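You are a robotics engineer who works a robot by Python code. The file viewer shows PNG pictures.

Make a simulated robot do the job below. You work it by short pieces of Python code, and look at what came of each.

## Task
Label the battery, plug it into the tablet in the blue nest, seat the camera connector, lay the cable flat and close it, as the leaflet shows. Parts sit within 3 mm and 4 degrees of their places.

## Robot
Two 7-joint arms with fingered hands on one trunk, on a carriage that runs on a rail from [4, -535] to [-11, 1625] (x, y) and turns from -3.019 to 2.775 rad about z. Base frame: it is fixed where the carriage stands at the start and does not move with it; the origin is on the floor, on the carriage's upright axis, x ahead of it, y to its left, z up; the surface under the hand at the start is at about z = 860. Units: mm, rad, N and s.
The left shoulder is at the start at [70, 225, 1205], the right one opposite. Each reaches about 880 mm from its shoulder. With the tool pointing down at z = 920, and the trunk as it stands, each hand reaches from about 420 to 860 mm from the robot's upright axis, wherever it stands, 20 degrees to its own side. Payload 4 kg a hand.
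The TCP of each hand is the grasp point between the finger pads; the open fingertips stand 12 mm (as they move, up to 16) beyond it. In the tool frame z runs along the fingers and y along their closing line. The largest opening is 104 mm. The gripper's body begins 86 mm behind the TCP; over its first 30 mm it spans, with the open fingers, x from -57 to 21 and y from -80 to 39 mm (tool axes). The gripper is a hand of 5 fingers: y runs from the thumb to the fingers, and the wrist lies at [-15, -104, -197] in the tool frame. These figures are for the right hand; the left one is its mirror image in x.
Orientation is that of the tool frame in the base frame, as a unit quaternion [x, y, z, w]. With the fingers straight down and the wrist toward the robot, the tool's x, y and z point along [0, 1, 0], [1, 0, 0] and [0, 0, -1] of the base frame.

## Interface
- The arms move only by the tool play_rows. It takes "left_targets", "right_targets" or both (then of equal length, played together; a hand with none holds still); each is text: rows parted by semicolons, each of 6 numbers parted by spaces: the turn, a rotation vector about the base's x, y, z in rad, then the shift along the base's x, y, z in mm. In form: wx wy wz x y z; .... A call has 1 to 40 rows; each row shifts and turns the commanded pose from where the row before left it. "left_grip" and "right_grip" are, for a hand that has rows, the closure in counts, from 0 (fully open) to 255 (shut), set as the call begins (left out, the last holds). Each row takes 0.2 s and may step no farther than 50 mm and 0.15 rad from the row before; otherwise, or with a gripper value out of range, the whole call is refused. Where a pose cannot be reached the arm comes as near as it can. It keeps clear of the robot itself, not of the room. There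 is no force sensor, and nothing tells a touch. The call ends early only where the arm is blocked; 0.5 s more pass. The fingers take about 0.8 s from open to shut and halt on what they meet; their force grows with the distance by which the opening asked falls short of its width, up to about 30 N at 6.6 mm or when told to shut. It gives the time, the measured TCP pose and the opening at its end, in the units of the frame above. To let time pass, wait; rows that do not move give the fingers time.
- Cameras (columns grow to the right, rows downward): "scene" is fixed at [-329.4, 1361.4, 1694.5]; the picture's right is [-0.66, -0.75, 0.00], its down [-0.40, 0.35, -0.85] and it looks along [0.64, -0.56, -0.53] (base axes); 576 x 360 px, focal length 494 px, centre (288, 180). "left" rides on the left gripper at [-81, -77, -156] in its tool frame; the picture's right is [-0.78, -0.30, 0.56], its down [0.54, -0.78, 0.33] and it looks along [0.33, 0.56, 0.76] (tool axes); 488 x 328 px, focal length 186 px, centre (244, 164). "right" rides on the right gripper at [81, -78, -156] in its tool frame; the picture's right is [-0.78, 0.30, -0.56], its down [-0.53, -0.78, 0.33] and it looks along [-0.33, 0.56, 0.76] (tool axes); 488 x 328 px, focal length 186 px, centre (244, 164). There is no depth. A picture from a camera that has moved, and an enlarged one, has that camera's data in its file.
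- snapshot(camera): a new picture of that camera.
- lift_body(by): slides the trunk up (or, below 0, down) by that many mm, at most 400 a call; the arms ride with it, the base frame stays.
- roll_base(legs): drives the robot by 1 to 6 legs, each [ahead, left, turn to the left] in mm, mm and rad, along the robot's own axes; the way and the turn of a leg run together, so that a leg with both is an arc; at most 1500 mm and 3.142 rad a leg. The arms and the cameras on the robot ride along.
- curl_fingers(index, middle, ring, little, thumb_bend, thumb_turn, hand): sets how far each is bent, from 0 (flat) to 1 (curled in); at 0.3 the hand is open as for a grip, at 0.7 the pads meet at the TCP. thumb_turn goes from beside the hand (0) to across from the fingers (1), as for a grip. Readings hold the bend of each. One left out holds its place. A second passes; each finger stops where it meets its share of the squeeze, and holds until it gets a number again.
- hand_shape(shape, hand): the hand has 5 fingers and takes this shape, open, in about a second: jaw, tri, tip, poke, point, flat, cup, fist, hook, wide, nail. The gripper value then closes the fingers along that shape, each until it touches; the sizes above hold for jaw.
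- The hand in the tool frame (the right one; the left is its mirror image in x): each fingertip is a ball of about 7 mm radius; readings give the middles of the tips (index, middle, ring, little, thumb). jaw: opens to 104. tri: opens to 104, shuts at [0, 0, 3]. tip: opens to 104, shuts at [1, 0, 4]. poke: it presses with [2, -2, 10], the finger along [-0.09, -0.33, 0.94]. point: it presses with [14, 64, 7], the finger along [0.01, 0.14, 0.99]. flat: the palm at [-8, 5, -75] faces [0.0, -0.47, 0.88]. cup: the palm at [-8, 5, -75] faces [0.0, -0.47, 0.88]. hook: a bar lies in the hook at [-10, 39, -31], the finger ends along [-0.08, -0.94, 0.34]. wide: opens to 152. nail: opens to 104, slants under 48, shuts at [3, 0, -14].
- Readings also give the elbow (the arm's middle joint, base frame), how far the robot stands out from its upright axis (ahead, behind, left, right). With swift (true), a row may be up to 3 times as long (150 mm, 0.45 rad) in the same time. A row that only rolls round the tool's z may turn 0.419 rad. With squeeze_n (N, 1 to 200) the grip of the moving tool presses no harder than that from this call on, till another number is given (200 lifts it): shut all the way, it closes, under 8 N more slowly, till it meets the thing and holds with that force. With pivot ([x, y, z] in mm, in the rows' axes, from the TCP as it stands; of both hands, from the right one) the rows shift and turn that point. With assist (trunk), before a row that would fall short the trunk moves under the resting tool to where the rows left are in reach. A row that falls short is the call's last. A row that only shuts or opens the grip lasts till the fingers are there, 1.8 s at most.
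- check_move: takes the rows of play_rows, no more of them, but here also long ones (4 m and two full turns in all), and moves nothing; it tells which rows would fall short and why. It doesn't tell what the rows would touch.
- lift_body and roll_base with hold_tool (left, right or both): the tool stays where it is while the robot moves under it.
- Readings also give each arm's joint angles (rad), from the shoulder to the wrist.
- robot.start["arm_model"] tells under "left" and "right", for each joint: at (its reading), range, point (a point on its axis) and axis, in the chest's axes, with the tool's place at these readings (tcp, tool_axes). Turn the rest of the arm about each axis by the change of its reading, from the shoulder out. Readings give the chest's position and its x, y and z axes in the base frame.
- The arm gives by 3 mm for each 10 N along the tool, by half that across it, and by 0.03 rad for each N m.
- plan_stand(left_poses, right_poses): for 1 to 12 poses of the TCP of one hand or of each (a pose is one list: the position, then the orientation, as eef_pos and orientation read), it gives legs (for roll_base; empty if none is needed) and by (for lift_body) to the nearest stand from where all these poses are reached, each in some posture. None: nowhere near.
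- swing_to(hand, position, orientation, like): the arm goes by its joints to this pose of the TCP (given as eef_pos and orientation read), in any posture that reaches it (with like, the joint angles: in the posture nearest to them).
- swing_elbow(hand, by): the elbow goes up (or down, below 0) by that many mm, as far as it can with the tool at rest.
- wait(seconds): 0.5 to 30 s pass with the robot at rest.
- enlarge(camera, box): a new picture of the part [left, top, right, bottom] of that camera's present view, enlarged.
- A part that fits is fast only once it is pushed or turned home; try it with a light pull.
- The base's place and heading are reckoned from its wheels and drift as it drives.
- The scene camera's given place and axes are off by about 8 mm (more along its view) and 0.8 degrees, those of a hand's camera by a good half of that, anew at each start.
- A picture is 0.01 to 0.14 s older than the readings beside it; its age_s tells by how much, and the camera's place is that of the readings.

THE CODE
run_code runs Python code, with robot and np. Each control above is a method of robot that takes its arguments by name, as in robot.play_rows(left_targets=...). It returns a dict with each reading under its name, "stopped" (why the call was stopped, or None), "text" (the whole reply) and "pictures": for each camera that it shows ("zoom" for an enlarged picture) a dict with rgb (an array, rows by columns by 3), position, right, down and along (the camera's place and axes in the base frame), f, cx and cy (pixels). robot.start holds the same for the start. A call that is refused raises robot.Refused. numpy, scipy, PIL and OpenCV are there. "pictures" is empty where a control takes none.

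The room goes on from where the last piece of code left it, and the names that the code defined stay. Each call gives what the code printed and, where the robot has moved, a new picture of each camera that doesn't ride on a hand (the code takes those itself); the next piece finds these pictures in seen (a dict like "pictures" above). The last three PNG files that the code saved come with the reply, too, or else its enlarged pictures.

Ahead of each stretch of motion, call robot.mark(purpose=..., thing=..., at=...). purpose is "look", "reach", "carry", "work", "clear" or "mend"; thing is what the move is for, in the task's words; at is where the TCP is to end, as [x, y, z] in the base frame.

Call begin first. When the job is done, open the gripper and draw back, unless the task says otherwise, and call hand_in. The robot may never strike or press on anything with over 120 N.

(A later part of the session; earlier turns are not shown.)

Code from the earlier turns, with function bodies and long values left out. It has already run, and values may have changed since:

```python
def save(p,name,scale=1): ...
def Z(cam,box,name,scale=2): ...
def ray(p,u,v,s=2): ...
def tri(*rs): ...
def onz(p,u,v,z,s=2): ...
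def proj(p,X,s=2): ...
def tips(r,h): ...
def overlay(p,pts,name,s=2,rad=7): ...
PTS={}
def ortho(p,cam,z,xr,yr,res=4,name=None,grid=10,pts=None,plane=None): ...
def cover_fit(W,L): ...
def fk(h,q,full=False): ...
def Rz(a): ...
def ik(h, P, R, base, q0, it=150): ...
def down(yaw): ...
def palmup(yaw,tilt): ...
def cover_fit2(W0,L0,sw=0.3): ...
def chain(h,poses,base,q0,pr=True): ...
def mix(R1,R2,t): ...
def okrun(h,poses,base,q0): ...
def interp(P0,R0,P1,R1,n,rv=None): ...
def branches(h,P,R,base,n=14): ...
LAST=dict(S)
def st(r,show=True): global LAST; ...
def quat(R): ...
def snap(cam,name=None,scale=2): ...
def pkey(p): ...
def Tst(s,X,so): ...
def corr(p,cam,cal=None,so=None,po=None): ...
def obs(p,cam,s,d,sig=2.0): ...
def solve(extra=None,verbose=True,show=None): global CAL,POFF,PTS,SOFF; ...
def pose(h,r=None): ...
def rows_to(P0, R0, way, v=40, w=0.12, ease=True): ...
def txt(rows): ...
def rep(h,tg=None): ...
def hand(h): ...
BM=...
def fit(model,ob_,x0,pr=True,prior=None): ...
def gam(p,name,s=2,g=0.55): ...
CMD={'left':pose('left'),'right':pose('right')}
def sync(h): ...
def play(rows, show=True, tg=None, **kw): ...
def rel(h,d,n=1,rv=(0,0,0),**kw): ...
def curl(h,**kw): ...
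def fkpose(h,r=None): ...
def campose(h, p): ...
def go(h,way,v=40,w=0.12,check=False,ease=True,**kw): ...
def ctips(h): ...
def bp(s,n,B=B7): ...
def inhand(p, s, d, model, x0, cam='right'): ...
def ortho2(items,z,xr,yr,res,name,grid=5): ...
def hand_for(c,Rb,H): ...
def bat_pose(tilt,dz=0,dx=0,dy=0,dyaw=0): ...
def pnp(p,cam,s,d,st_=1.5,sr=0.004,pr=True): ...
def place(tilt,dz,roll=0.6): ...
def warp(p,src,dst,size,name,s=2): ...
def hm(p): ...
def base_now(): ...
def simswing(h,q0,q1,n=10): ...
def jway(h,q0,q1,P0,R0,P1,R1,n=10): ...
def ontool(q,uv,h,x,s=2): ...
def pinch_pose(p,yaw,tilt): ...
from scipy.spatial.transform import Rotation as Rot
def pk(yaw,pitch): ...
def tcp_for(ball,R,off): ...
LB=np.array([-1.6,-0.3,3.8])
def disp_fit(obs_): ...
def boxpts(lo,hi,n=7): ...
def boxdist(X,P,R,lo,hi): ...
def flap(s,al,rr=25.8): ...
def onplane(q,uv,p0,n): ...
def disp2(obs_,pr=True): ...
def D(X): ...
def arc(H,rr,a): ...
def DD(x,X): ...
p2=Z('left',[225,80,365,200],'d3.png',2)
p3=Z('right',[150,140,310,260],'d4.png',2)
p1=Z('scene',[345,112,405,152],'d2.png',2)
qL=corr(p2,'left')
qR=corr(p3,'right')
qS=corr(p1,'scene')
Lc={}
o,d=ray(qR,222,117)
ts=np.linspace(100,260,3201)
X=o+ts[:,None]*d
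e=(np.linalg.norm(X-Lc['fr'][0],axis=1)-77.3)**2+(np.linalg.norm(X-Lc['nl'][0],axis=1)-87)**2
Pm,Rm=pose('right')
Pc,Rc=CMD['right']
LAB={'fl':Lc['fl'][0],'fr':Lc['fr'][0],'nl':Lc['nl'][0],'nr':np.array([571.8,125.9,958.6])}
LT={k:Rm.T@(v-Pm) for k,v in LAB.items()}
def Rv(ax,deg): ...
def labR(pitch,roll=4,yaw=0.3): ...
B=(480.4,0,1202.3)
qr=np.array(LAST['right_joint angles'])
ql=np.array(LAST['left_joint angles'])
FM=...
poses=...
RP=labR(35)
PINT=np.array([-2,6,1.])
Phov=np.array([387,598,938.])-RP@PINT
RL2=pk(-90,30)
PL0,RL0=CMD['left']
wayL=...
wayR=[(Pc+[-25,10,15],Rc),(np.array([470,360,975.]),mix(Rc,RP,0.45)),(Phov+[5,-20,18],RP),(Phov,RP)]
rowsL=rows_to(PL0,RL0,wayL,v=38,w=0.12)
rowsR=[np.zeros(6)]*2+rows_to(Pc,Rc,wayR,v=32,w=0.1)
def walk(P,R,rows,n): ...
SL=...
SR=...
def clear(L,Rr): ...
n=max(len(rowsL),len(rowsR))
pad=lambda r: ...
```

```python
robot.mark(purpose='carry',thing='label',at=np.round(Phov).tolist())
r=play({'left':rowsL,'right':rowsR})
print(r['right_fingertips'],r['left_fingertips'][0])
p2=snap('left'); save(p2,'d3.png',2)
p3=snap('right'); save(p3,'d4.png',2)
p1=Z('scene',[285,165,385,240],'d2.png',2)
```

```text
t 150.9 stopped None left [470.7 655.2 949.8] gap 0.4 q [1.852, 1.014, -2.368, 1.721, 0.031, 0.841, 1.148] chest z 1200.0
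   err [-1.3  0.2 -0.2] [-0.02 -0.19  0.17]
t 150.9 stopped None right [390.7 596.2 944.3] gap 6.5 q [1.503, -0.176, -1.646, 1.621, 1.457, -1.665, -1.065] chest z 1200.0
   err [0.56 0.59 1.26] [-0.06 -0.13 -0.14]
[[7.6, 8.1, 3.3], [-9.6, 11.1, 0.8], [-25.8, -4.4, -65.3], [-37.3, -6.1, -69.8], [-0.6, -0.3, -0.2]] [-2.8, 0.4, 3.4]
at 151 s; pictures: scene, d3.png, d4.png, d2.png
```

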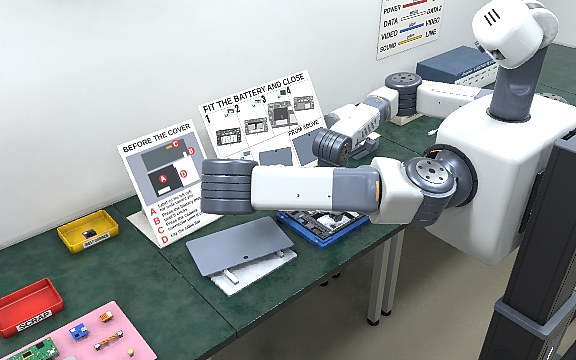

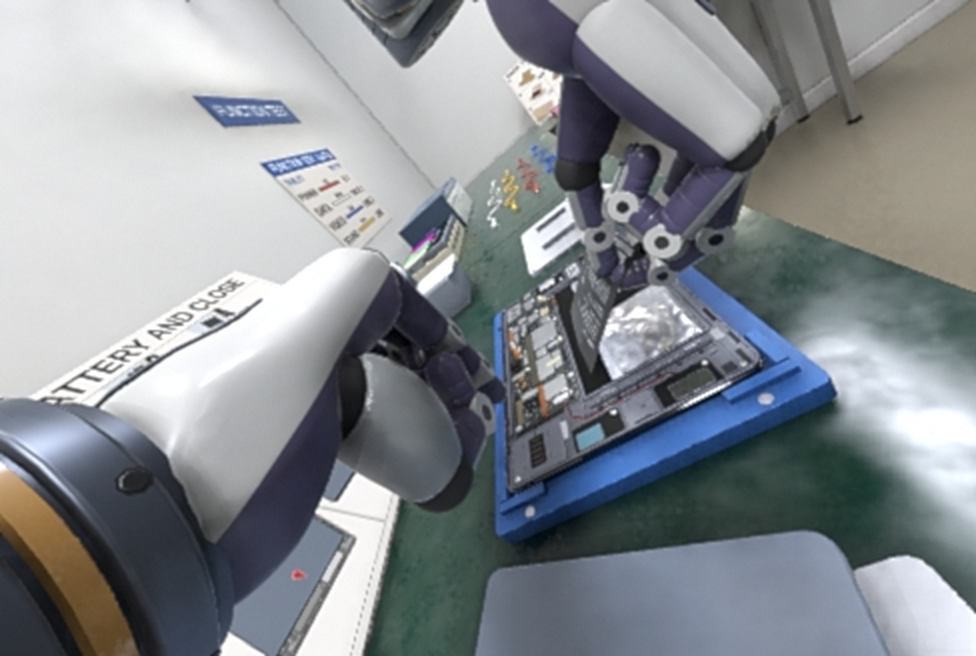

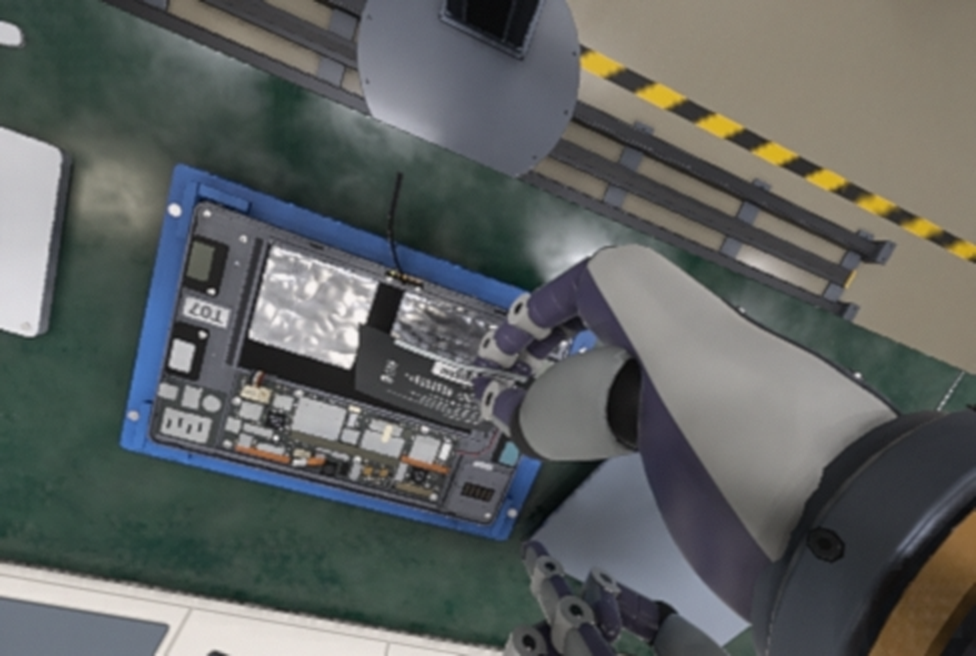

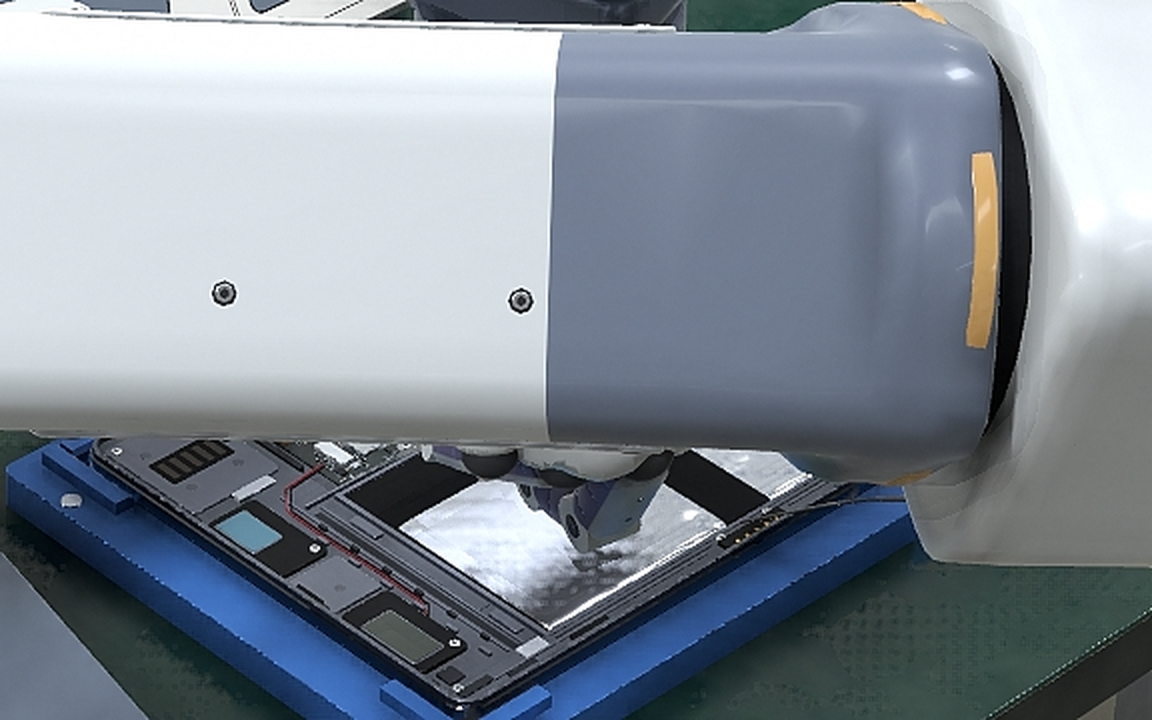

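```python
print({k:np.round(v,1).tolist() for k,v in PTS.items() if not k.startswith('l')}); print(BM)
pL=Z('left',[245,115,395,260],'d3.png',2)
pR=Z('right',[70,90,280,265],'d4.png',2)
for nm,p,cam in [('left',pL,'left'),('right',pR,'right')]:
    q=corr(p,cam); print(nm,{k:np.round(proj(q,v)).astype(int).tolist() for k,v in PTS.items() if not k.startswith('l')})
```

```text
{'L0': [366.7, 458.2, 1097.9], 'L1': [368.6, 474.3, 1096.3], 'L2': [369.5, 491.7, 1100.4], 'L3': [366.1, 507.0, 1119.4], 'L4': [250.6, 463.9, 1098.0], 'R0': [675.6, 33.7, 1091.0], 'R1': [677.7, 15.9, 1090.1], 'R2': [676.8, -1.0, 1094.1], 'Rb0': [379.6, 387.8, 1006.4], 'Rb1': [393.4, 399.3, 1005.9], 'Rb2': [407.7, 407.8, 1010.0], 'bar': [447.0, 282.0, 873.6], 'bar2': [391.5, 281.1, 872.0], 'bat BL': [483.9, 407.7, 874.9], 'bat BR': [335.2, 359.0, 872.6], 'bat T1': [447.2, 311.1, 870.2], 'bat T2': [430.5, 305.5, 869.9], 'bat T3': [427.7, 368.5, 874.0], 'bat T4': [411.4, 363.0, 873.3], 'bat TL': [508.4, 331.7, 871.0], 'bat TR': [361.2, 282.7, 868.2], 'bs fl': [504.8, 604.0, 876.4], 'bs fr': [505.6, 460.1, 876.4], 'bs m': [492.1, 543.4, 876.4], 'bs nl': [455.7, 580.2, 876.4], 'bs nr': [456.0, 494.1, 876.4], 'cable base': [360.1, 532.4, 882.5], 'cable tip0': [306.2, 519.0, 913.3], 'cam': [503.5, 526.9, 878.7], 'camconn0': [498.6, 508.3, 884.5], 'nscrew fl': [503.8, 667.0, 872.5], 'nscrew fr': [505.9, 400.0, 872.5], 'nscrew nl': [368.1, 665.7, 872.4], 'nscrew nr': [369.8, 398.9, 872.4], 'plug0': [464.9, 415.1, 883.2], 'screw fl': [507.3, 646.5, 877.8], 'screw nl': [365.7, 646.0, 877.8], 'screw nr': [364.4, 419.3, 877.9], 'screw nr2': [371.5, 439.9, 877.7], 'sock': [463.9, 470.1, 877.6], 'spk A': [407.6, 430.9, 879.0], 'spk B': [435.7, 431.7, 879.1], 'spk C': [435.0, 635.0, 879.0], 'spk D': [379.3, 634.5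, 879.0], 'wscrew': [471.7, 156.6, 866.6]}
{'BL': (77.7, 40, 0), 'BR': (-77.7, 40, 0), 'TR': (-77.7, -40, 0), 'TL': (77.7, -40, 0), 'T1': (12.8, -40, 0), 'T2': (-4.6, -40, 0), 'T3': (12.6, 20.3, 0), 'T4': (-4.6, 20.3, 0), 'CL': (76.3, 20.3, 0), 'CR': (-76.3, 20.3, 0)}
left {'L0': [110, -478], 'L1': [105, -479], 'L2': [90, -504], 'L3': [46, -603], 'L4': [441, -844], 'R0': [-126, -80], 'R1': [-121, -82], 'R2': [-118, -90], 'Rb0': [233, -212], 'Rb1': [210, -186], 'Rb2': [178, -169], 'bar': [261, 37], 'bar2': [337, -18], 'bat BL': [225, 156], 'bat BR': [458, -49], 'bat T1': [269, 56], 'bat T2': [291, 37], 'bat T3': [306, 65], 'bat T4': [331, 44], 'bat TL': [189, 129], 'bat TR': [384, -45], 'bs fl': [209, 459], 'bs fr': [193, 230], 'bs m': [228, 324], 'bs nl': [326, 337], 'bs nr': [290, 207], 'cable base': [533, 94], 'cable tip0': [630, -95], 'cam': [199, 309], 'camconn0': [198, 268], 'nscrew fl': [233, 648], 'nscrew fr': [194, 177], 'nscrew nl': [764, 397], 'nscrew nr': [418, 17], 'plug0': [247, 130], 'screw fl': [206, 574], 'screw nl': [712, 317], 'screw nr': [434, 14], 'screw nr2': [433, 38], 'sock': [267, 188], 'spk A': [357, 78], 'spk B': [306, 114], 'spk C': [422, 422], 'spk D': [627, 313], 'wscrew': [224, 11]}
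right {'L0': [-7352, 443], 'L1': [-3800, 730], 'L2': [-3210, 1175], 'L3': [10899, -3959], 'L4': [3928, 6183], 'R0': [-365054, 85976], 'R1': [646563, -142509], 'R2': [59759, -11956], 'Rb0': [-692, 31], 'Rb1': [-572, 167], 'Rb2': [-545, 294], 'bar': [-299, 159], 'bar2': [-280, -24], 'bat BL': [124, 395], 'bat BR': [48, -108], 'bat T1': [-175, 192], 'bat T2': [-189, 135], 'bat T3': [27, 200], 'bat T4': [18, 144], 'bat TL': [-127, 386], 'bat TR': [-248, -125], 'bs fl': [651, 594], 'bs fr': [267, 494], 'bs m': [509, 525], 'bs nl': [635, 469], 'bs nr': [401, 401], 'cable base': [591, 185], 'cable tip0': [592, -10], 'cam': [454, 543], 'camconn0': [401, 527], 'nscrew fl': [798, 625], 'nscrew fr': [93, 441], 'nscrew nl': [930, 327], 'nscrew nr': [170, 59], 'plug0': [140, 360], 'screw fl': [750, 629], 'screw nl': [890, 309], 'screw nr': [232, 67], 'screw nr2': [296, 114], 'sock': [323, 401], 'spk A': [238, 211], 'spk B': [221, 292], 'spk C': [791, 467], 'spk D': [847, 333], 'wscrew': [-790, 82]}
at 151 s; pictures: d3.png, d4.png
```

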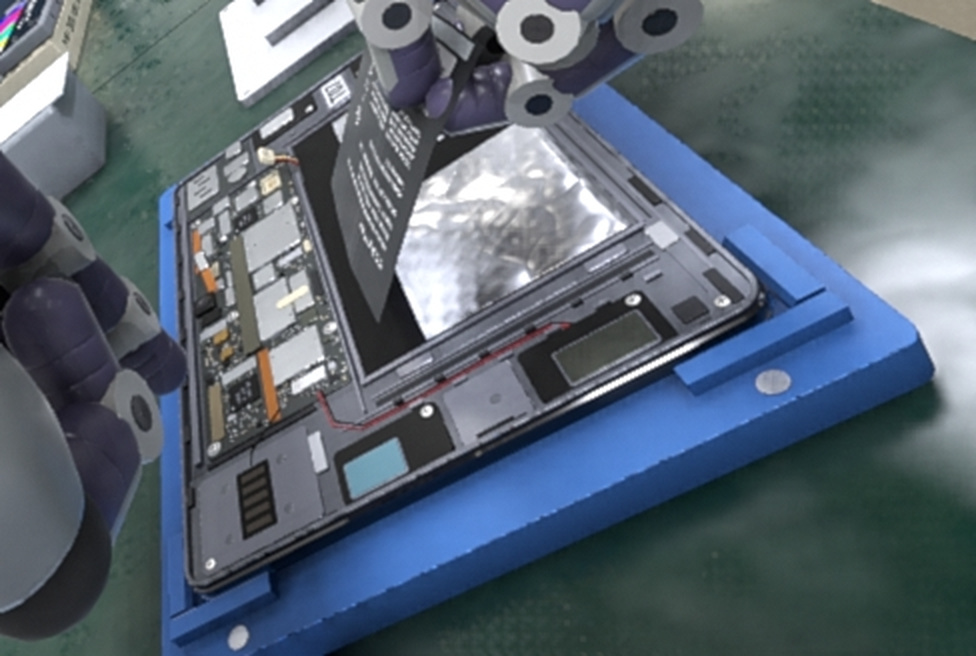

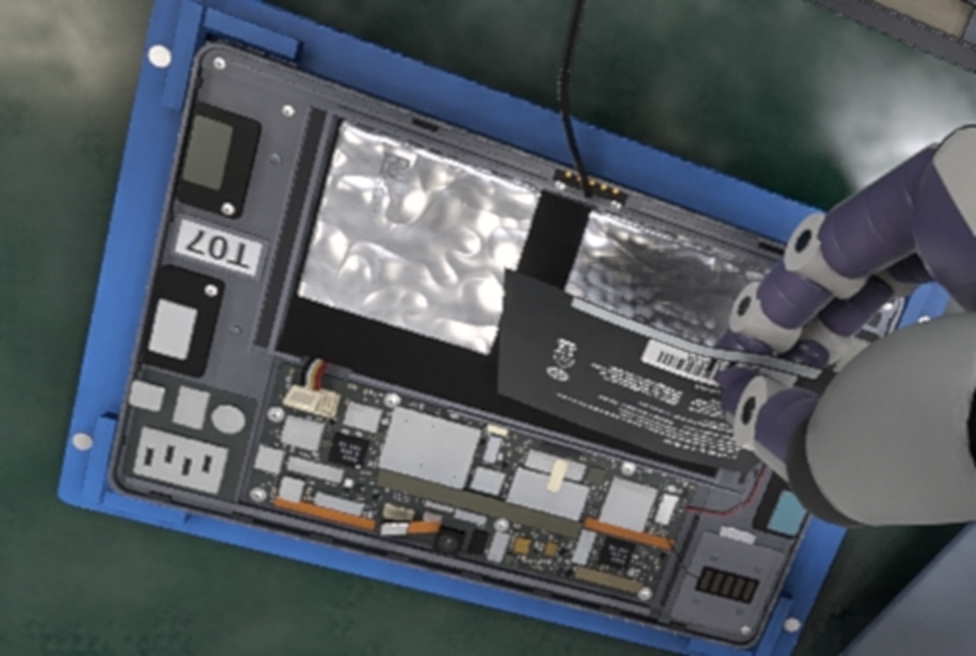

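```python
qL=pnp(pL,'left',2,{'nscrew fl':(238,636),'nscrew nl':(772,382),'screw fl':(209,565),'screw nl':(722,302),'spk C':(426,411),'spk D':(632,300),'bs fl':(213,449),'bs nl':(331,328)})
qR=pnp(pR,'right',2,{'nscrew fl':(792,625),'nscrew fr':(82,441),'nscrew nl':(923,321),'nscrew nr':(160,56),'screw fl':(745,629),'screw nr':(219,63),'screw nr2':(288,111),'spk A':(228,209),'spk B':(211,290),'bs fl':(644,593),'bs fr':(259,494),'bs m':(501,524),'bs nl':(628,468),'bs nr':(392,400)})
print(type(qL))
for n,a,b in [('fl',(380,323),(748,472)),('fr',(332,178),(498,392)),('nl',(493,36),(835,373))]:
    print(n,tri(ray(qL,*a),ray(qR,*b)))
for n,uv in [('bat fl',(365,377)),('CL',(426,341)),('bat nl',(630,228))]: print(n,np.round(onz(qL,*uv,877.7),1))
for n,uv in [('bat nr',(343,121)),('CR',(299,295)),('bat fr',(277,351)),('T4',(489,355)),('T2',(543,191)),('T1',(591,208))]: print(n,np.round(onz(qR,*uv,877.7),1))
pL2=Z('left',[280,115,350,190],'d3.png',2)
pR2=Z('right',[170,150,275,230],'d4.png',2)
```

```text
pnp [ 2.26  0.72 -1.84] [ 0.04 -0.12  0.08] [-0.  1.  0.  0.  1. -1. -3.  1.  1. -0.  1.  0. -0.  0. -1. -1.]
pnp [ 0.45  2.18 -0.24] [ 0.12  0.13 -0.01] [ 0. -1.  0. -1.  1.  4. -1.  0. -1. -1.  2.  0. -1. -0. -0.  0.  0.  0.  1.  1. -1. -0.  0.  0. -0.  0.  0. -1.]
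<class 'dict'>
fl (array([433.36, 617.42, 897.04]), [0.1, 0.1])
fr (array([433.07, 529.22, 894.04]), [0.2, 0.2])
nl (array([373.35, 613.83, 948.17]), [1.5, 1.5])
bat fl [448.8 610.8 877.7]
CL [428.5 610.1 877.7]
bat nl [368.7 610.5 877.7]
bat nr [368.5 456.4 877.7]
CR [428.8 456.9 877.7]
bat fr [450.3 454.8 877.7]
T4 [428.9 520.6 877.7]
T2 [368.  520.8 877.7]
T1 [367.9 537.3 877.7]
at 151 s; pictures: d3.png, d4.png
```

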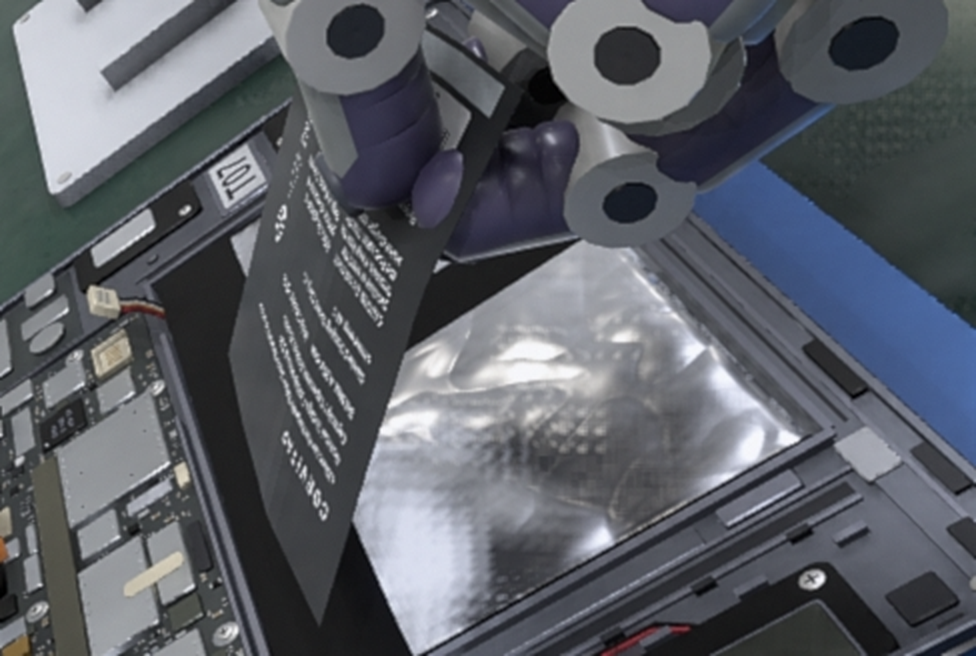

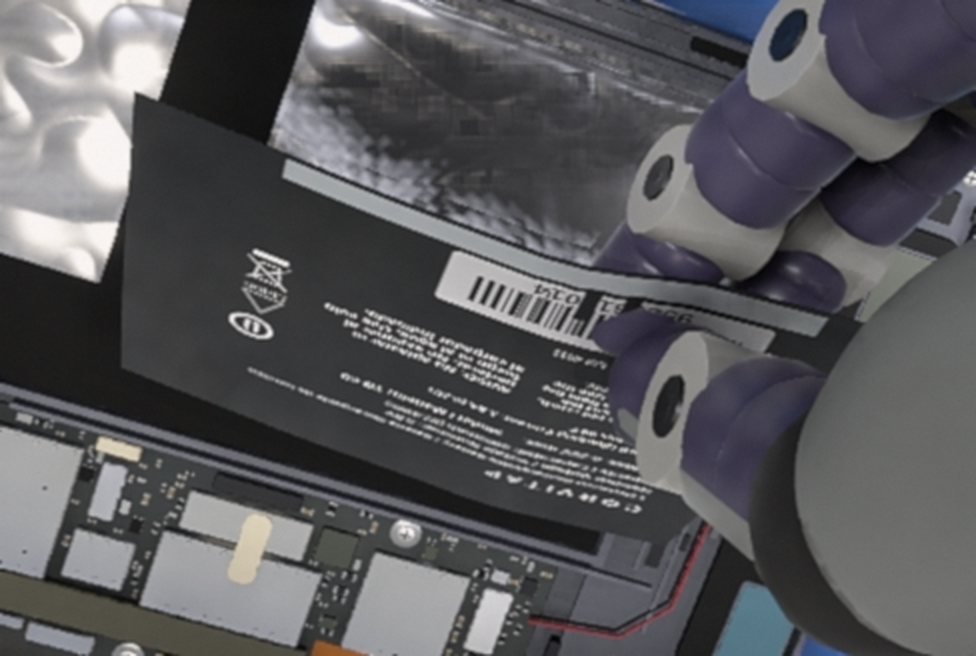

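```python
def same(p_new,p_old,q_old):
    A=np.array([p_old['right'],p_old['down'],p_old['along']]).T; Bm=np.array([q_old['right'],q_old['down'],q_old['along']]).T
    Rr=Bm@A.T; q=dict(p_new); q['position']=np.array(q_old['position'])
    for k in ('right','down','along'): q[k]=Rr@np.array(p_new[k])
    return q
qL2=same(pL2,pL,qL); qR2=same(pR2,pR,qR)
for n,a,b in [('fl',(320,626),(653,543)),('fr',(230,354),(122,366)),('kink',(268,520),(470,518)),('Li',(281,222),(250,326)),('stripe nl',(506,88),(826,317)),('stripe fl',(490,119),(815,336)),('barcode nl',(471,117),(776,330)),('nl',(523,80),(862,325)),('C',(322,512),(634,507))]:
    t=tri(ray(qL2,*a),ray(qR2,*b)); print(n,np.round(t[0],1),t[1])
o,d=ray(qR2,135,93); X=o+ts[:,None]*d
fr_=tri(ray(qL2,230,354),ray(qR2,122,366))[0]
e=np.abs(np.linalg.norm(X-fr_,axis=1)-77.3); i=np.argmin(e); print('nr',X[i])
print(tips(LAST,'right')[[0,1,4]])
```

```text
fl [434.6 615.7 895.9] [0.3, 0.3]
fr [434.1 529.3 892.3] [0.1, 0.1]
kink [437.8 586.8 896.5] [1.5, 1.5]
Li [411.1 546.1 917.3] [0.1, 0.1]
stripe nl [375.8 610.3 946.5] [0.0, 0.0]
stripe fl [379.1 610.6 944.5] [0.1, 0.1]
barcode nl [380.4 606.  943.7] [0.2, 0.2]
nl [374.5 614.2 948.2] [0.3, 0.3]
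C [425.2 607.8 906.4] [0.2, 0.2]
nr [377.31 526.89 944.66]
[[384.89 589.08 937.25]
 [385.87 606.55 935.05]
 [390.95 596.79 944.58]]
at 151 s; pictures: none, as the robot has not moved
```

```python
RP2=Rv([0,0,1],0.5)@Rv([1,0,0],-2.4)@RP
def pinP(p,R=None):
    R=RP2 if R is None else R
    return (np.array(p,float)-R@PINT,R)
RL3=Rv([0,1,0],10)@pk(-90,30)
wayR=[pinP([399.2,593.5,926]),pinP([399.2,593.5,921.7]),pinP([395.3,593.5,914]),pinP([393.5,593.5,910])]
rowsR=rows_to(*CMD['right'],wayR,v=6,w=0.05)
rowsL=rows_to(*CMD['left'],[(tcp_for([442,605,910],RL3,LB),RL3)],v=14)
n=max(len(rowsL),len(rowsR))
print([clear(a,b) for a,b in zip(walk(*CMD['left'],rowsL,n),walk(*CMD['right'],rowsR,n))])
robot.mark(purpose='carry',thing='label',at=np.round(wayR[-1][0]).tolist())
r=play({'left':rowsL,'right':rowsR})
print(r['right_fingertips'],r['left_fingertips'][0])
pL=Z('left',[215,100,400,260],'d3.png',2)
pR=Z('right',[70,90,280,265],'d4.png',2)
for nm,p,cam in [('left',pL,'left'),('right',pR,'right')]:
    q=corr(p,cam); print(nm,{k:np.round(proj(q,v)).astype(int).tolist() for k,v in PTS.items() if k[:3] in ('bs ','scr','nsc','spk')})
```

```text
[(55, 0, 15), (45, 0, 15), (36, 0, 15), (29, 0, 15), (25, 0, 15), (27, 0, 15), (30, 0, 15)]
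t 152.6 stopped None left [444.3 606.5 912.1] gap 0.4 q [1.628, 0.956, -2.19, 1.74, -0.061, 0.766, 1.333] chest z 1199.7
   err [ 0.13 -0.14 -1.01] [-0.03 -0.04 -0.05]
t 152.6 stopped None right [397.7 591.5 917.3] gap 6.4 q [1.421, -0.187, -1.66, 1.571, 1.382, -1.707, -1.115] chest z 1199.7
   err [1.04 0.15 2.16] [-0.26 -0.17 -0.05]
[[7.6, 8.1, 3.3], [-9.6, 11.1, 0.8], [-25.8, -4.4, -65.3], [-37.3, -6.1, -69.8], [-0.6, -0.3, -0.2]] [-2.8, 0.4, 3.4]
left {'bs fl': [103, 554], 'bs fr': [152, 290], 'bs m': [160, 400], 'bs nl': [251, 436], 'bs nr': [249, 284], 'nscrew fl': [71, 802], 'nscrew fr': [168, 234], 'nscrew nl': [705, 614], 'nscrew nr': [410, 110], 'screw fl': [63, 701], 'screw nl': [658, 503], 'screw nr': [425, 110], 'screw nr2': [420, 134], 'spk A': [339, 162], 'spk B': [284, 190], 'spk C': [326, 564], 'spk D': [566, 478]}
right {'bs fl': [663, 635], 'bs fr': [247, 509], 'bs m': [508, 552], 'bs nl': [648, 495], 'bs nr': [393, 411], 'nscrew fl': [826, 674], 'nscrew fr': [63, 445], 'nscrew nl': [983, 346], 'nscrew nr': [151, 29], 'screw fl': [772, 678], 'screw nl': [939, 323], 'screw nr': [216, 37], 'screw nr2': [285, 90], 'spk A': [220, 197], 'spk B': [200, 286], 'spk C': [823, 498], 'spk D': [890, 350]}
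at 153 s; pictures: scene, d3.png, d4.png
```

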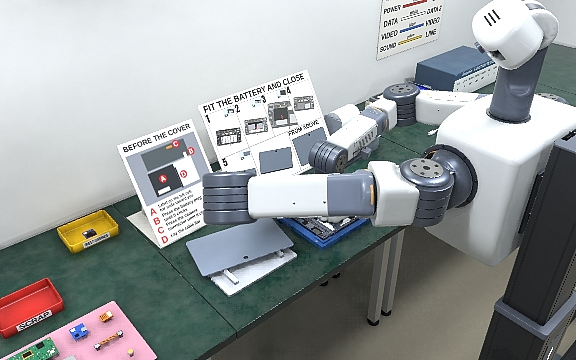

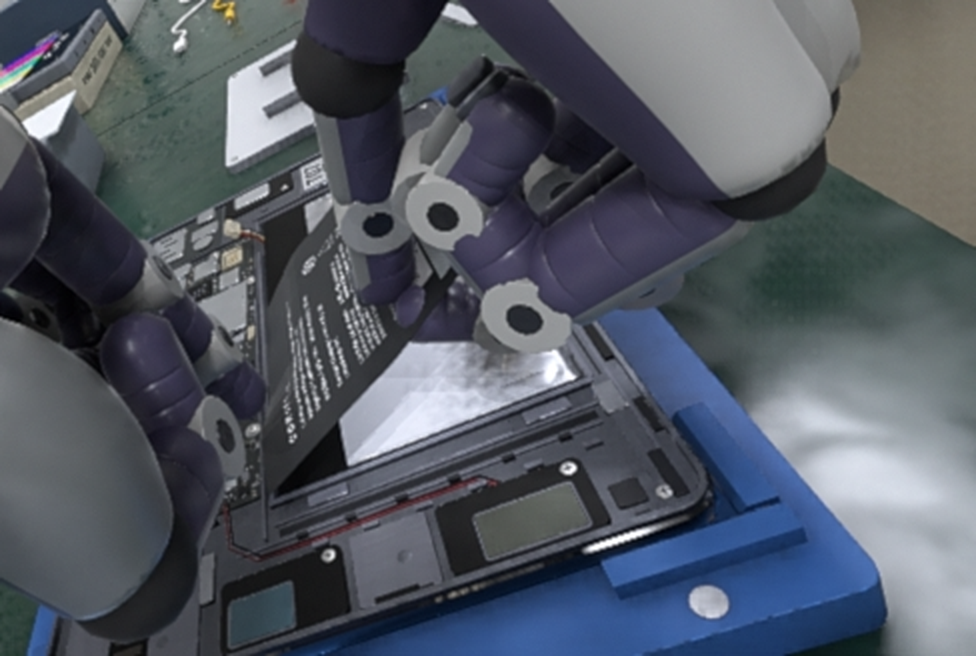

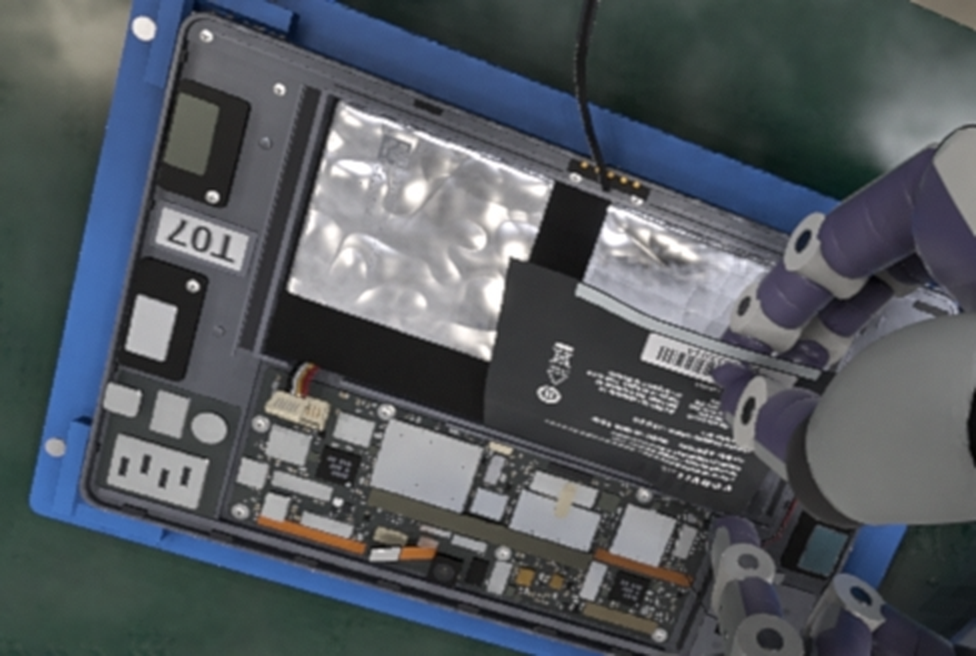

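```python
qL=pnp(pL,'left',2,{'nscrew nl':(709,602),'screw nl':(664,491),'spk C':(329,554),'spk D':(569,468),'bs nl':(254,430)})
qR=pnp(pR,'right',2,{'nscrew fr':(55,447),'nscrew nr':(144,28),'screw nr':(206,36),'screw nr2':(279,89),'spk A':(213,197),'spk B':(193,286),'bs fl':(659,635),'bs fr':(240,511),'bs m':(503,553),'bs nl':(644,495),'bs nr':(387,411)})
pL2=Z('left',[255,145,335,230],'d3.png',2); qL2=same(pL2,pL,qL)
pR2=Z('right',[180,190,270,240],'d4.png',2); qR2=same(pR2,pR,qR)
gam(pL2,'d3.png',2,0.6); gam(pR2,'d4.png',2,0.6)
for X in [(446.8,610.4,878),(446.8,522.9,878)]: print(np.round(proj(qL2,X)),np.round(proj(qR2,X)))
```

```text
pnp [ 1.27  0.88 -1.3 ] [ 0.03 -0.07  0.06] [ 1. -0. -2.  1.  1.  1.  0.  0. -0. -1.]
pnp [ 0.1   0.71 -0.45] [ 0.19  0.1  -0.04] [ 0. -1. -1. -0.  3.  0. -1.  1. -1. -0.  0. -0.  0.  0.  0. -1.  0.  0. -0.  0.  0.  0.]
[196. 580.] [669. 428.]
[177. 230.] [-69. 181.]
at 153 s; pictures: d3.png, d4.png
```

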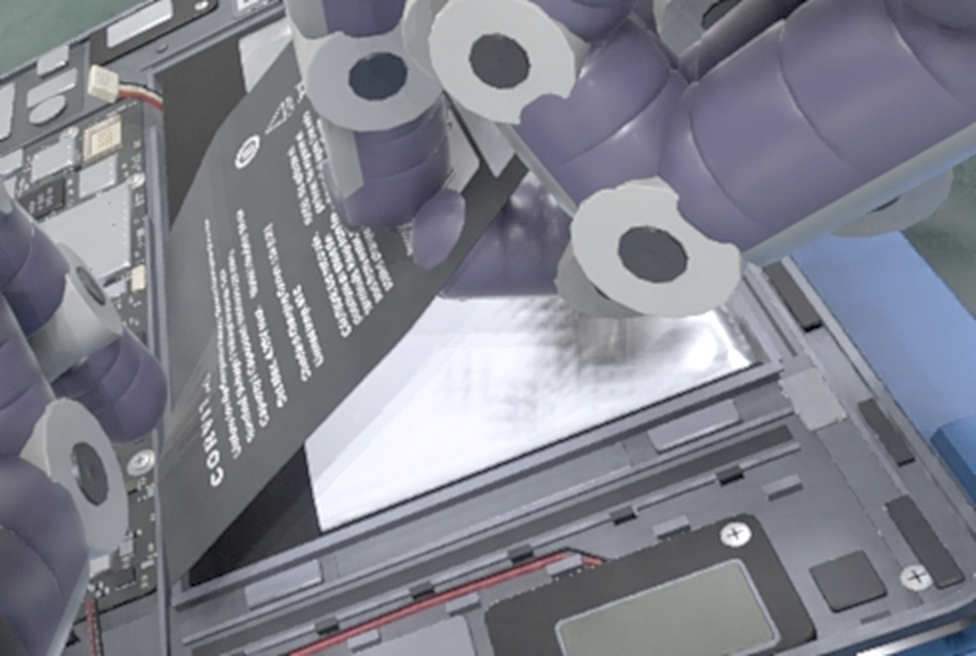

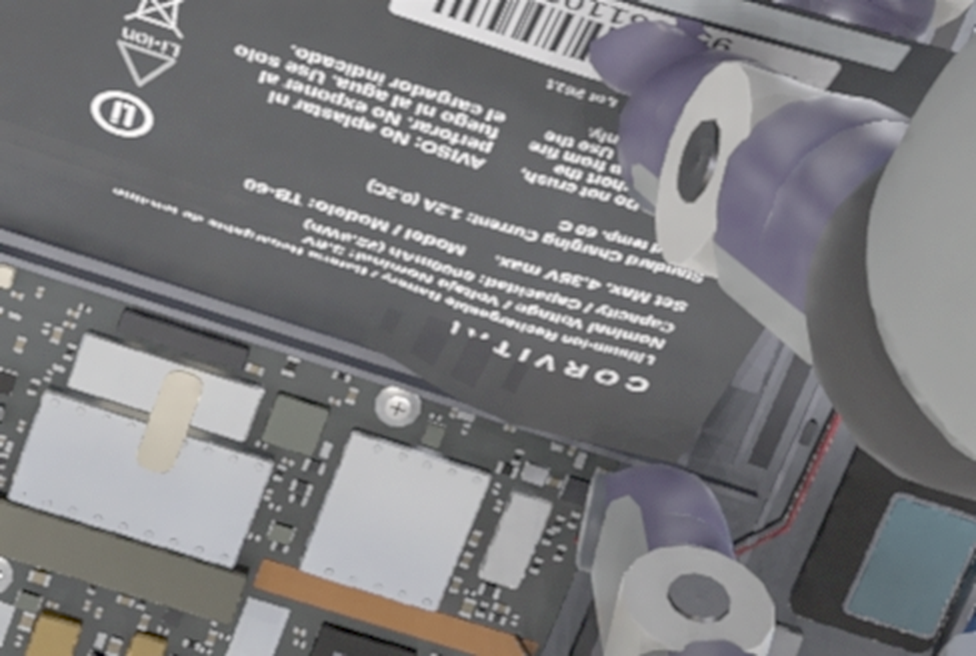

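```python
for n,a,b in [('fl',(166,590),(685,478)),('Li',(247,151),(122,113)),('C',(217,481),(637,383)),('stripe fl',(497,174),(896,70)),('barcode nl',(478,160),(840,66))]:
    t=tri(ray(qL2,*a),ray(qR2,*b)); print(n,np.round(t[0],1),t[1])
print('fr',tri(ray(qL2,168,228),ray(qR,484,419)), onz(qR,484,419,878))
for uv in [(0,232),(350,346),(0,243),(350,362),(0,255),(340,375)]: print(uv,np.round(onz(qR2,*uv,878),1),np.round(onz(qR2,*uv,880),1))
print(tips(LAST,'right')[[0,1,4]])
```

```text
fl [450.  613.6 881.4] [0.1, 0.1]
Li [423.3 541.1 897.3] [0.3, 0.3]
C [438.6 602.9 886.4] [0.2, 0.2]
stripe fl [385.7 606.3 916.8] [0.3, 0.3]
barcode nl [387.2 601.5 916.5] [0.3, 0.3]
fr (array([447.32, 523.46, 879.2 ]), [0.8, 0.8]) [447.09 523.36 878.  ]
(0, 232) [450.  531.7 878. ] [448.9 531.9 880. ]
(350, 346) [449.6 572.5 878. ] [448.5 572.4 880. ]
(0, 243) [451.2 532.1 878. ] [450.1 532.3 880. ]
(350, 362) [451.5 573.2 878. ] [450.4 573.  880. ]
(0, 255) [452.6 532.6 878. ] [451.5 532.8 880. ]
(340, 375) [453.4 572.7 878. ] [452.3 572.5 880. ]
[[391.97 584.   910.57]
 [392.78 601.37 907.58]
 [397.95 592.1  917.55]]
at 153 s; pictures: none, as the robot has not moved
```

```python
def RPp(extra): return Rv([0,0,1],0.5)@Rv([0,1,0],extra)@Rv([1,0,0],-2.4)@RP
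RP3=RPp(15)
wayR=[pinP([390,593,909],RPp(3)),pinP([386.5,592.6,902],RPp(9)),pinP([385.5,592.6,896],RP3)]
P,R=wayR[-1]
print({k:np.round(P+R@np.array(v[0])-[0,0,v[1]],1).tolist() for k,v in FM.items()})
RL4=Rv([0,1,0],22)@pk(-90,30)
rowsR=rows_to(*CMD['right'],wayR,v=5,w=0.07)
rowsL=rows_to(*CMD['left'],[(tcp_for([441,602,903],RL4,LB),RL4)],v=4,w=0.07)
n=max(len(rowsL),len(rowsR))
print([clear(a,b) for a,b in zip(walk(*CMD['left'],rowsL,n),walk(*CMD['right'],rowsR,n))], clear((tcp_for([434,597,883],RL4,LB),RL4),wayR[-1]))
PL_=tcp_for([434,597,883],RL4,LB); print([np.round(PL_+RL4@np.array(a,float)-[0,0,ra]).tolist() for a,ra in SL])
robot.mark(purpose='carry',thing='label',at=np.round(wayR[-1][0]).tolist())
r=play({'left':rowsL,'right':rowsR})
print(r['right_fingertips'],r['left_fingertips'][0])
pL=Z('left',[215,100,400,260],'d3.png',2); gam(pL,'d3.png',2,0.7)
pR=Z('right',[70,90,280,265],'d4.png',2); gam(pR,'d4.png',2,0.7)
def showpts(p,cam):
    q=corr(p,cam); print(cam,{k:uv for k,v in PTS.items() if k[:3] in ('bs ','scr','nsc','spk') for uv in [np.round(proj(q,v)).astype(int).tolist()] if 0<uv[0]<p['rgb'].shape[1]*2 and 0<uv[1]<p['rgb'].shape[0]*2})
showpts(pL,'left'); showpts(pR,'right')
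```

```text
{'iTip': [382.0, 585.4, 887.0], 'mTip': [382.7, 601.3, 884.2], 'iDIP': [362.6, 588.2, 886.7], 'mDIP': [363.4, 605.9, 882.2], 'iPIP': [336.7, 596.6, 901.3], 'mPIP': [336.8, 615.3, 896.1], 'rPIP': [348.0, 635.7, 908.9], 'lPIP': [353.6, 655.1, 917.3], 'MCP': [336.1, 627.8, 947.7], 'thumb': [389.1, 592.5, 891.5], 'wrist': [398.6, 653.4, 1069.2]}
[(31, 0, 15), (36, 0, 15), (38, 0, 9), (38, 0, 9), (38, 1, 14)] (31, 0, 15)
[[436.0, 597.0, 874.0], [450.0, 605.0, 919.0], [465.0, 588.0, 914.0], [499.0, 602.0, 908.0], [444.0, 621.0, 910.0], [442.0, 673.0, 908.0], [480.0, 644.0, 917.0], [487.0, 712.0, 927.0], [495.0, 787.0, 945.0], [398.0, 743.0, 981.0]]
t 154.0 stopped None left [443.4 604.4 904.8] gap 0.4 q [1.607, 0.873, -2.218, 1.623, -0.003, 0.888, 1.48] chest z 1199.7
   err [-0.37  0.76 -0.79] [ 0.09  0.18 -0.11]
t 154.0 stopped None right [389.4 591.2 900.7] gap 5.8 q [1.346, -0.171, -1.593, 1.433, 1.538, -1.73, -1.285] chest z 1199.7
   err [-0.48  0.74  0.55] [ 0.17  0.05 -0.03]
[[9.1, 7.7, 3.0], [-5.2, 10.5, 0.1], [-25.8, -4.4, -65.3], [-37.3, -6.1, -69.8], [-0.2, -0.1, 0.9]] [-2.8, 0.4, 3.4]
left {'bs fl': [50, 526], 'bs fr': [120, 264], 'bs m': [123, 377], 'bs nl': [221, 429], 'bs nr': [226, 276], 'nscrew fr': [138, 210], 'nscrew nr': [403, 136], 'screw nl': [641, 558], 'screw nr': [420, 138], 'screw nr2': [413, 161], 'spk A': [329, 172], 'spk B': [269, 189], 'spk C': [299, 570], 'spk D': [551, 521]}
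right {'bs fr': [125, 643], 'bs nl': [626, 592], 'bs nr': [329, 502], 'nscrew nl': [975, 402], 'nscrew nr': [106, 84], 'screw nl': [930, 377], 'screw nr': [179, 89], 'screw nr2': [247, 143], 'spk A': [155, 255], 'spk B': [114, 356], 'spk C': [824, 583], 'spk D': [883, 406]}
at 154 s; pictures: scene, d3.png, d4.png
```

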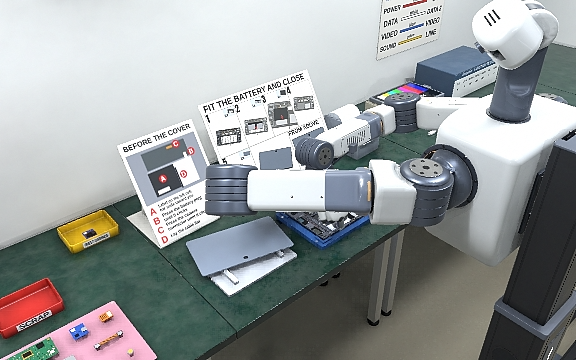

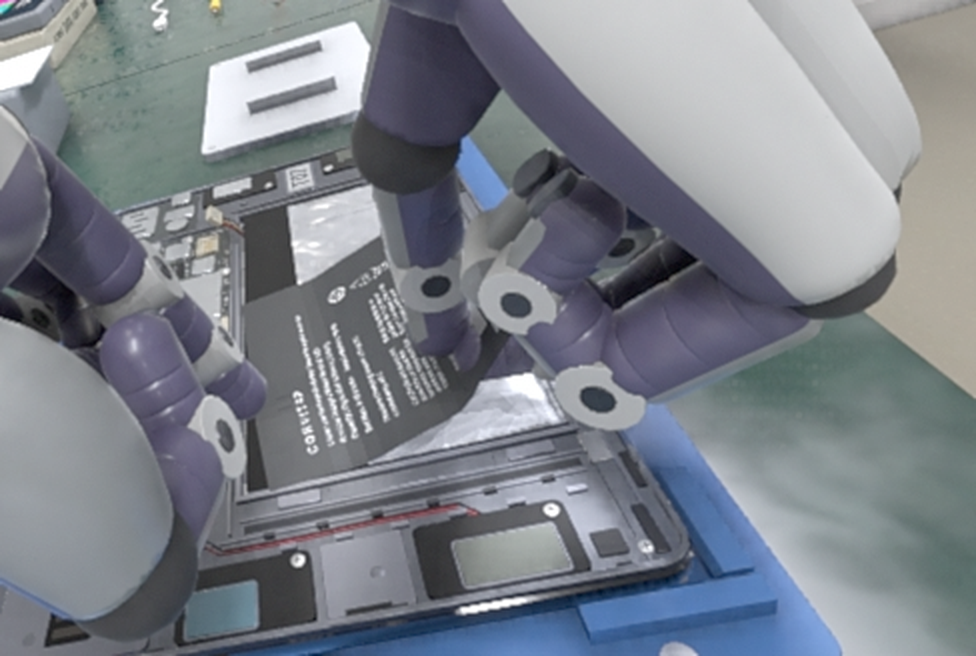

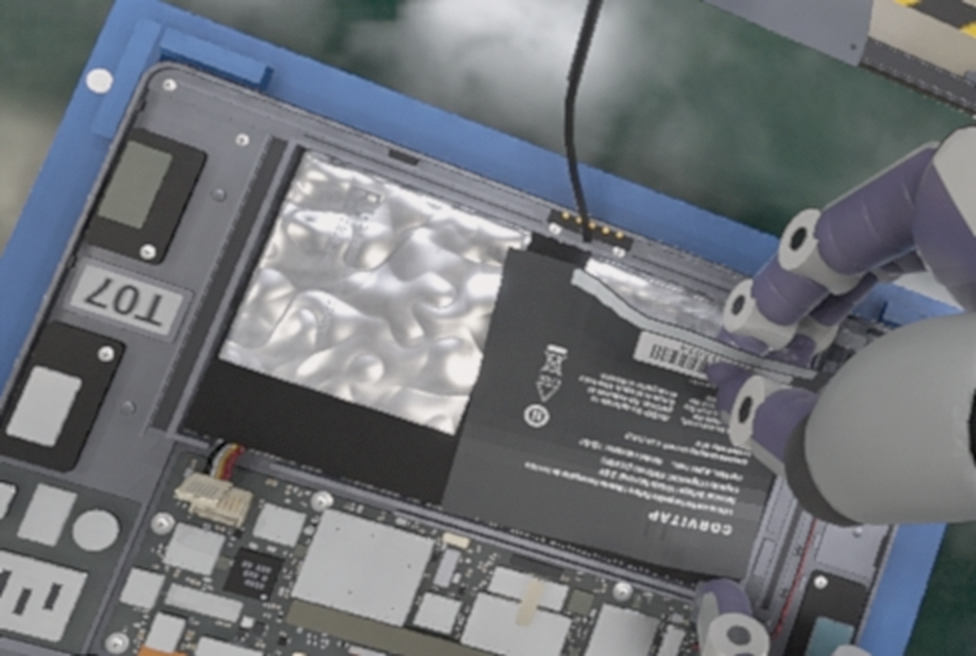

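```python
qL=pnp(pL,'left',2,{'screw nl':(646,546),'spk C':(298,560),'spk D':(552,510),'spk B':(268,185),'spk A':(328,168)})
qR=pnp(pR,'right',2,{'nscrew nr':(99,80),'screw nr':(169,86),'screw nr2':(241,140),'spk A':(148,252),'spk B':(106,354),'bs fr':(118,643),'bs nl':(622,591),'bs nr':(322,500),'spk C':(821,582)})
pL2=Z('left',[255,160,335,230],'d3.png',2); qL2=same(pL2,pL,qL)
pR2=Z('right',[155,190,260,255],'d4.png',2); qR2=same(pR2,pR,qR)
gam(pL2,'d3.png',2,0.6); gam(pR2,'d4.png',2,0.6)
for X in [(446.8,610.4,878),(446.8,522.9,878)]: print(np.round(proj(qL2,X)),np.round(proj(qR2,X)))
print(np.round(onz(qL,270,490,878),1),np.round(onz(qL,247,302,878),1),np.round(onz(qR,443,508,878),1),np.round(onz(qR,742,573,878),1))
```

```text
pnp [ 0.9   0.73 -2.89] [-0.13 -0.04 -0.15] [-3.  0.  1.  1.  0.  0.  0. -1.  0. -1.]
pnp [ 0.23  1.13 -0.9 ] [ 0.06 -0.01 -0.02] [-1.  0.  3. -0. -0. -0. -0.  0.  0.  0. -0. -1.  0.  0.  1.  1. -0. -0.]
[ 59. 560.] [786. 570.]
[ 54. 129.] [ 61. 343.]
[441.2 611.6 878. ] [446.7 522.6 878. ] [447.8 524.8 878. ] [439.9 611.6 878. ]
at 154 s; pictures: d3.png, d4.png
```

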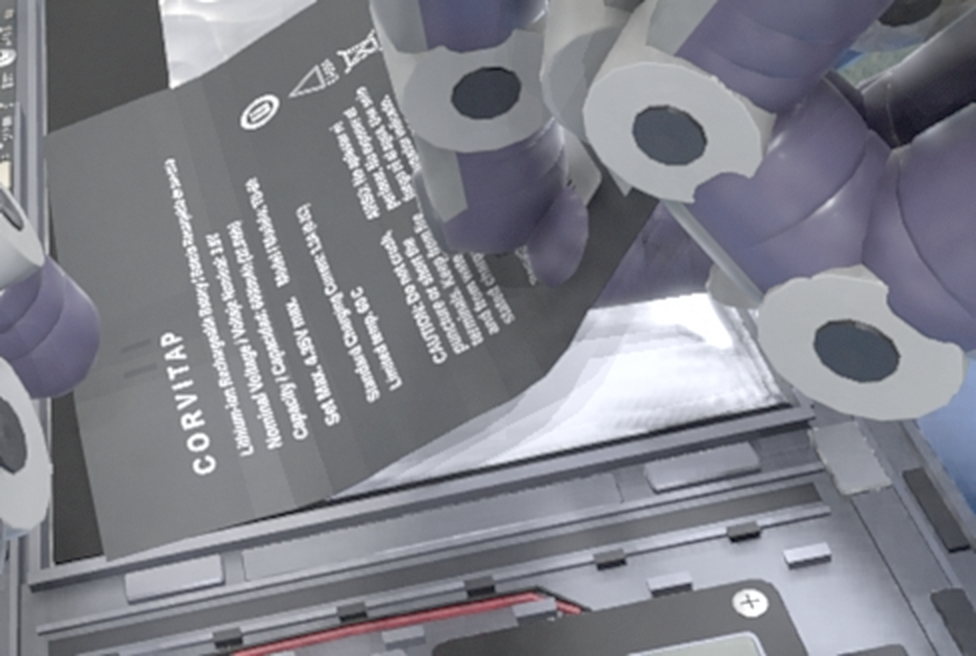

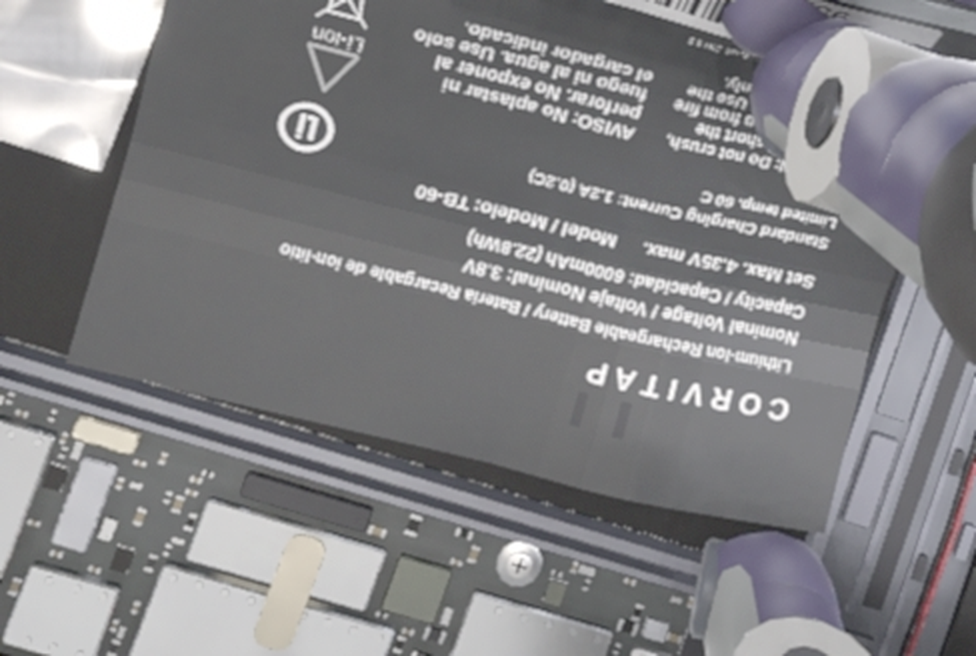

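```python
for n,a,b in [('fl',(107,560),(822,531)),('fr',(47,133),(67,360)),('Li',(261,112),(306,127)),('C',(204,464),(779,409)),('P',(172,338),(597,375)),('litio',(168,159),(279,250))]:
    t=tri(ray(qL2,*a),ray(qR2,*b)); print(n,np.round(t[0],1),t[1])
for uv in [(67,360),(230,402),(400,447),(560,478),(700,508),(822,531),(113,195)]: print(uv,np.round(onz(qR2,*uv,878.2),1))
print(tips(LAST,'right')[[0,1,4]])
```

```text
fl [441.  612.7 878.8] [0.0, 0.0]
fr [448.  524.3 878.6] [0.2, 0.2]
Li [414.7 539.8 882.9] [0.0, 0.0]
C [428.9 602.5 879.8] [0.1, 0.1]
P [431.2 580.7 880.5] [0.1, 0.1]
litio [429.1 541.7 880.2] [0.0, 0.0]
(67, 360) [448.3 524.2 878.2]
(230, 402) [447.4 542.6 878.2]
(400, 447) [446.5 562.4 878.2]
(560, 478) [444.4 581.1 878.2]
(700, 508) [442.9 598.  878.2]
(822, 531) [441.2 612.9 878.2]
(113, 195) [429.6 522.3 878.2]
[[382.   582.36 896.44]
 [381.38 597.07 894.5 ]
 [389.92 591.12 899.94]]
at 154 s; pictures: none, as the robot has not moved
```

```python
RP4=Rv([0,0,1],-4.3)@RP3
r=go('right',[pinP([390.0,595.4,896],RP4)],v=3,w=0.03)
print(r['right_fingertips'])
pL=Z('left',[215,100,400,260],'d3.png',2); pR=Z('right',[70,90,280,265],'d2.png',2)
showpts(pL,'left'); showpts(pR,'right')
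pR2=Z('right',[155,190,260,255],'d4.png',2); gam(pR2,'d4.png',2,0.6)
pL2=Z('left',[255,160,335,230],'d3.png',2); gam(pL2,'d3.png',2,0.6)
qL2=same(pL2,pL2,qL2)
```

```text
t 155.0 stopped None right [393.  592.  901.8] gap 6.6 q [1.342, -0.176, -1.583, 1.4, 1.541, -1.724, -1.241] chest z 1199.7
   err [-1.21 -0.93  1.65] [ 0.13 -0.04  0.21]
[[9.1, 7.7, 3.0], [-9.4, 10.5, -0.7], [-25.8, -4.4, -65.3], [-37.3, -6.1, -69.8], [-0.2, -0.1, 0.9]]
left {'bs fl': [51, 525], 'bs fr': [120, 263], 'bs m': [123, 377], 'bs nl': [221, 428], 'bs nr': [226, 276], 'nscrew fr': [139, 210], 'nscrew nr': [403, 135], 'screw nl': [642, 556], 'screw nr': [420, 138], 'screw nr2': [414, 160], 'spk A': [330, 171], 'spk B': [270, 188], 'spk C': [299, 569], 'spk D': [551, 519]}
right {'bs nl': [634, 580], 'bs nr': [328, 511], 'nscrew nl': [970, 366], 'nscrew nr': [69, 107], 'screw nl': [923, 343], 'screw nr': [143, 107], 'screw nr2': [217, 157], 'spk A': [132, 276], 'spk B': [99, 380], 'spk C': [831, 556], 'spk D': [878, 376]}
at 155 s; pictures: scene, d2.png, d4.png, d3.png
```

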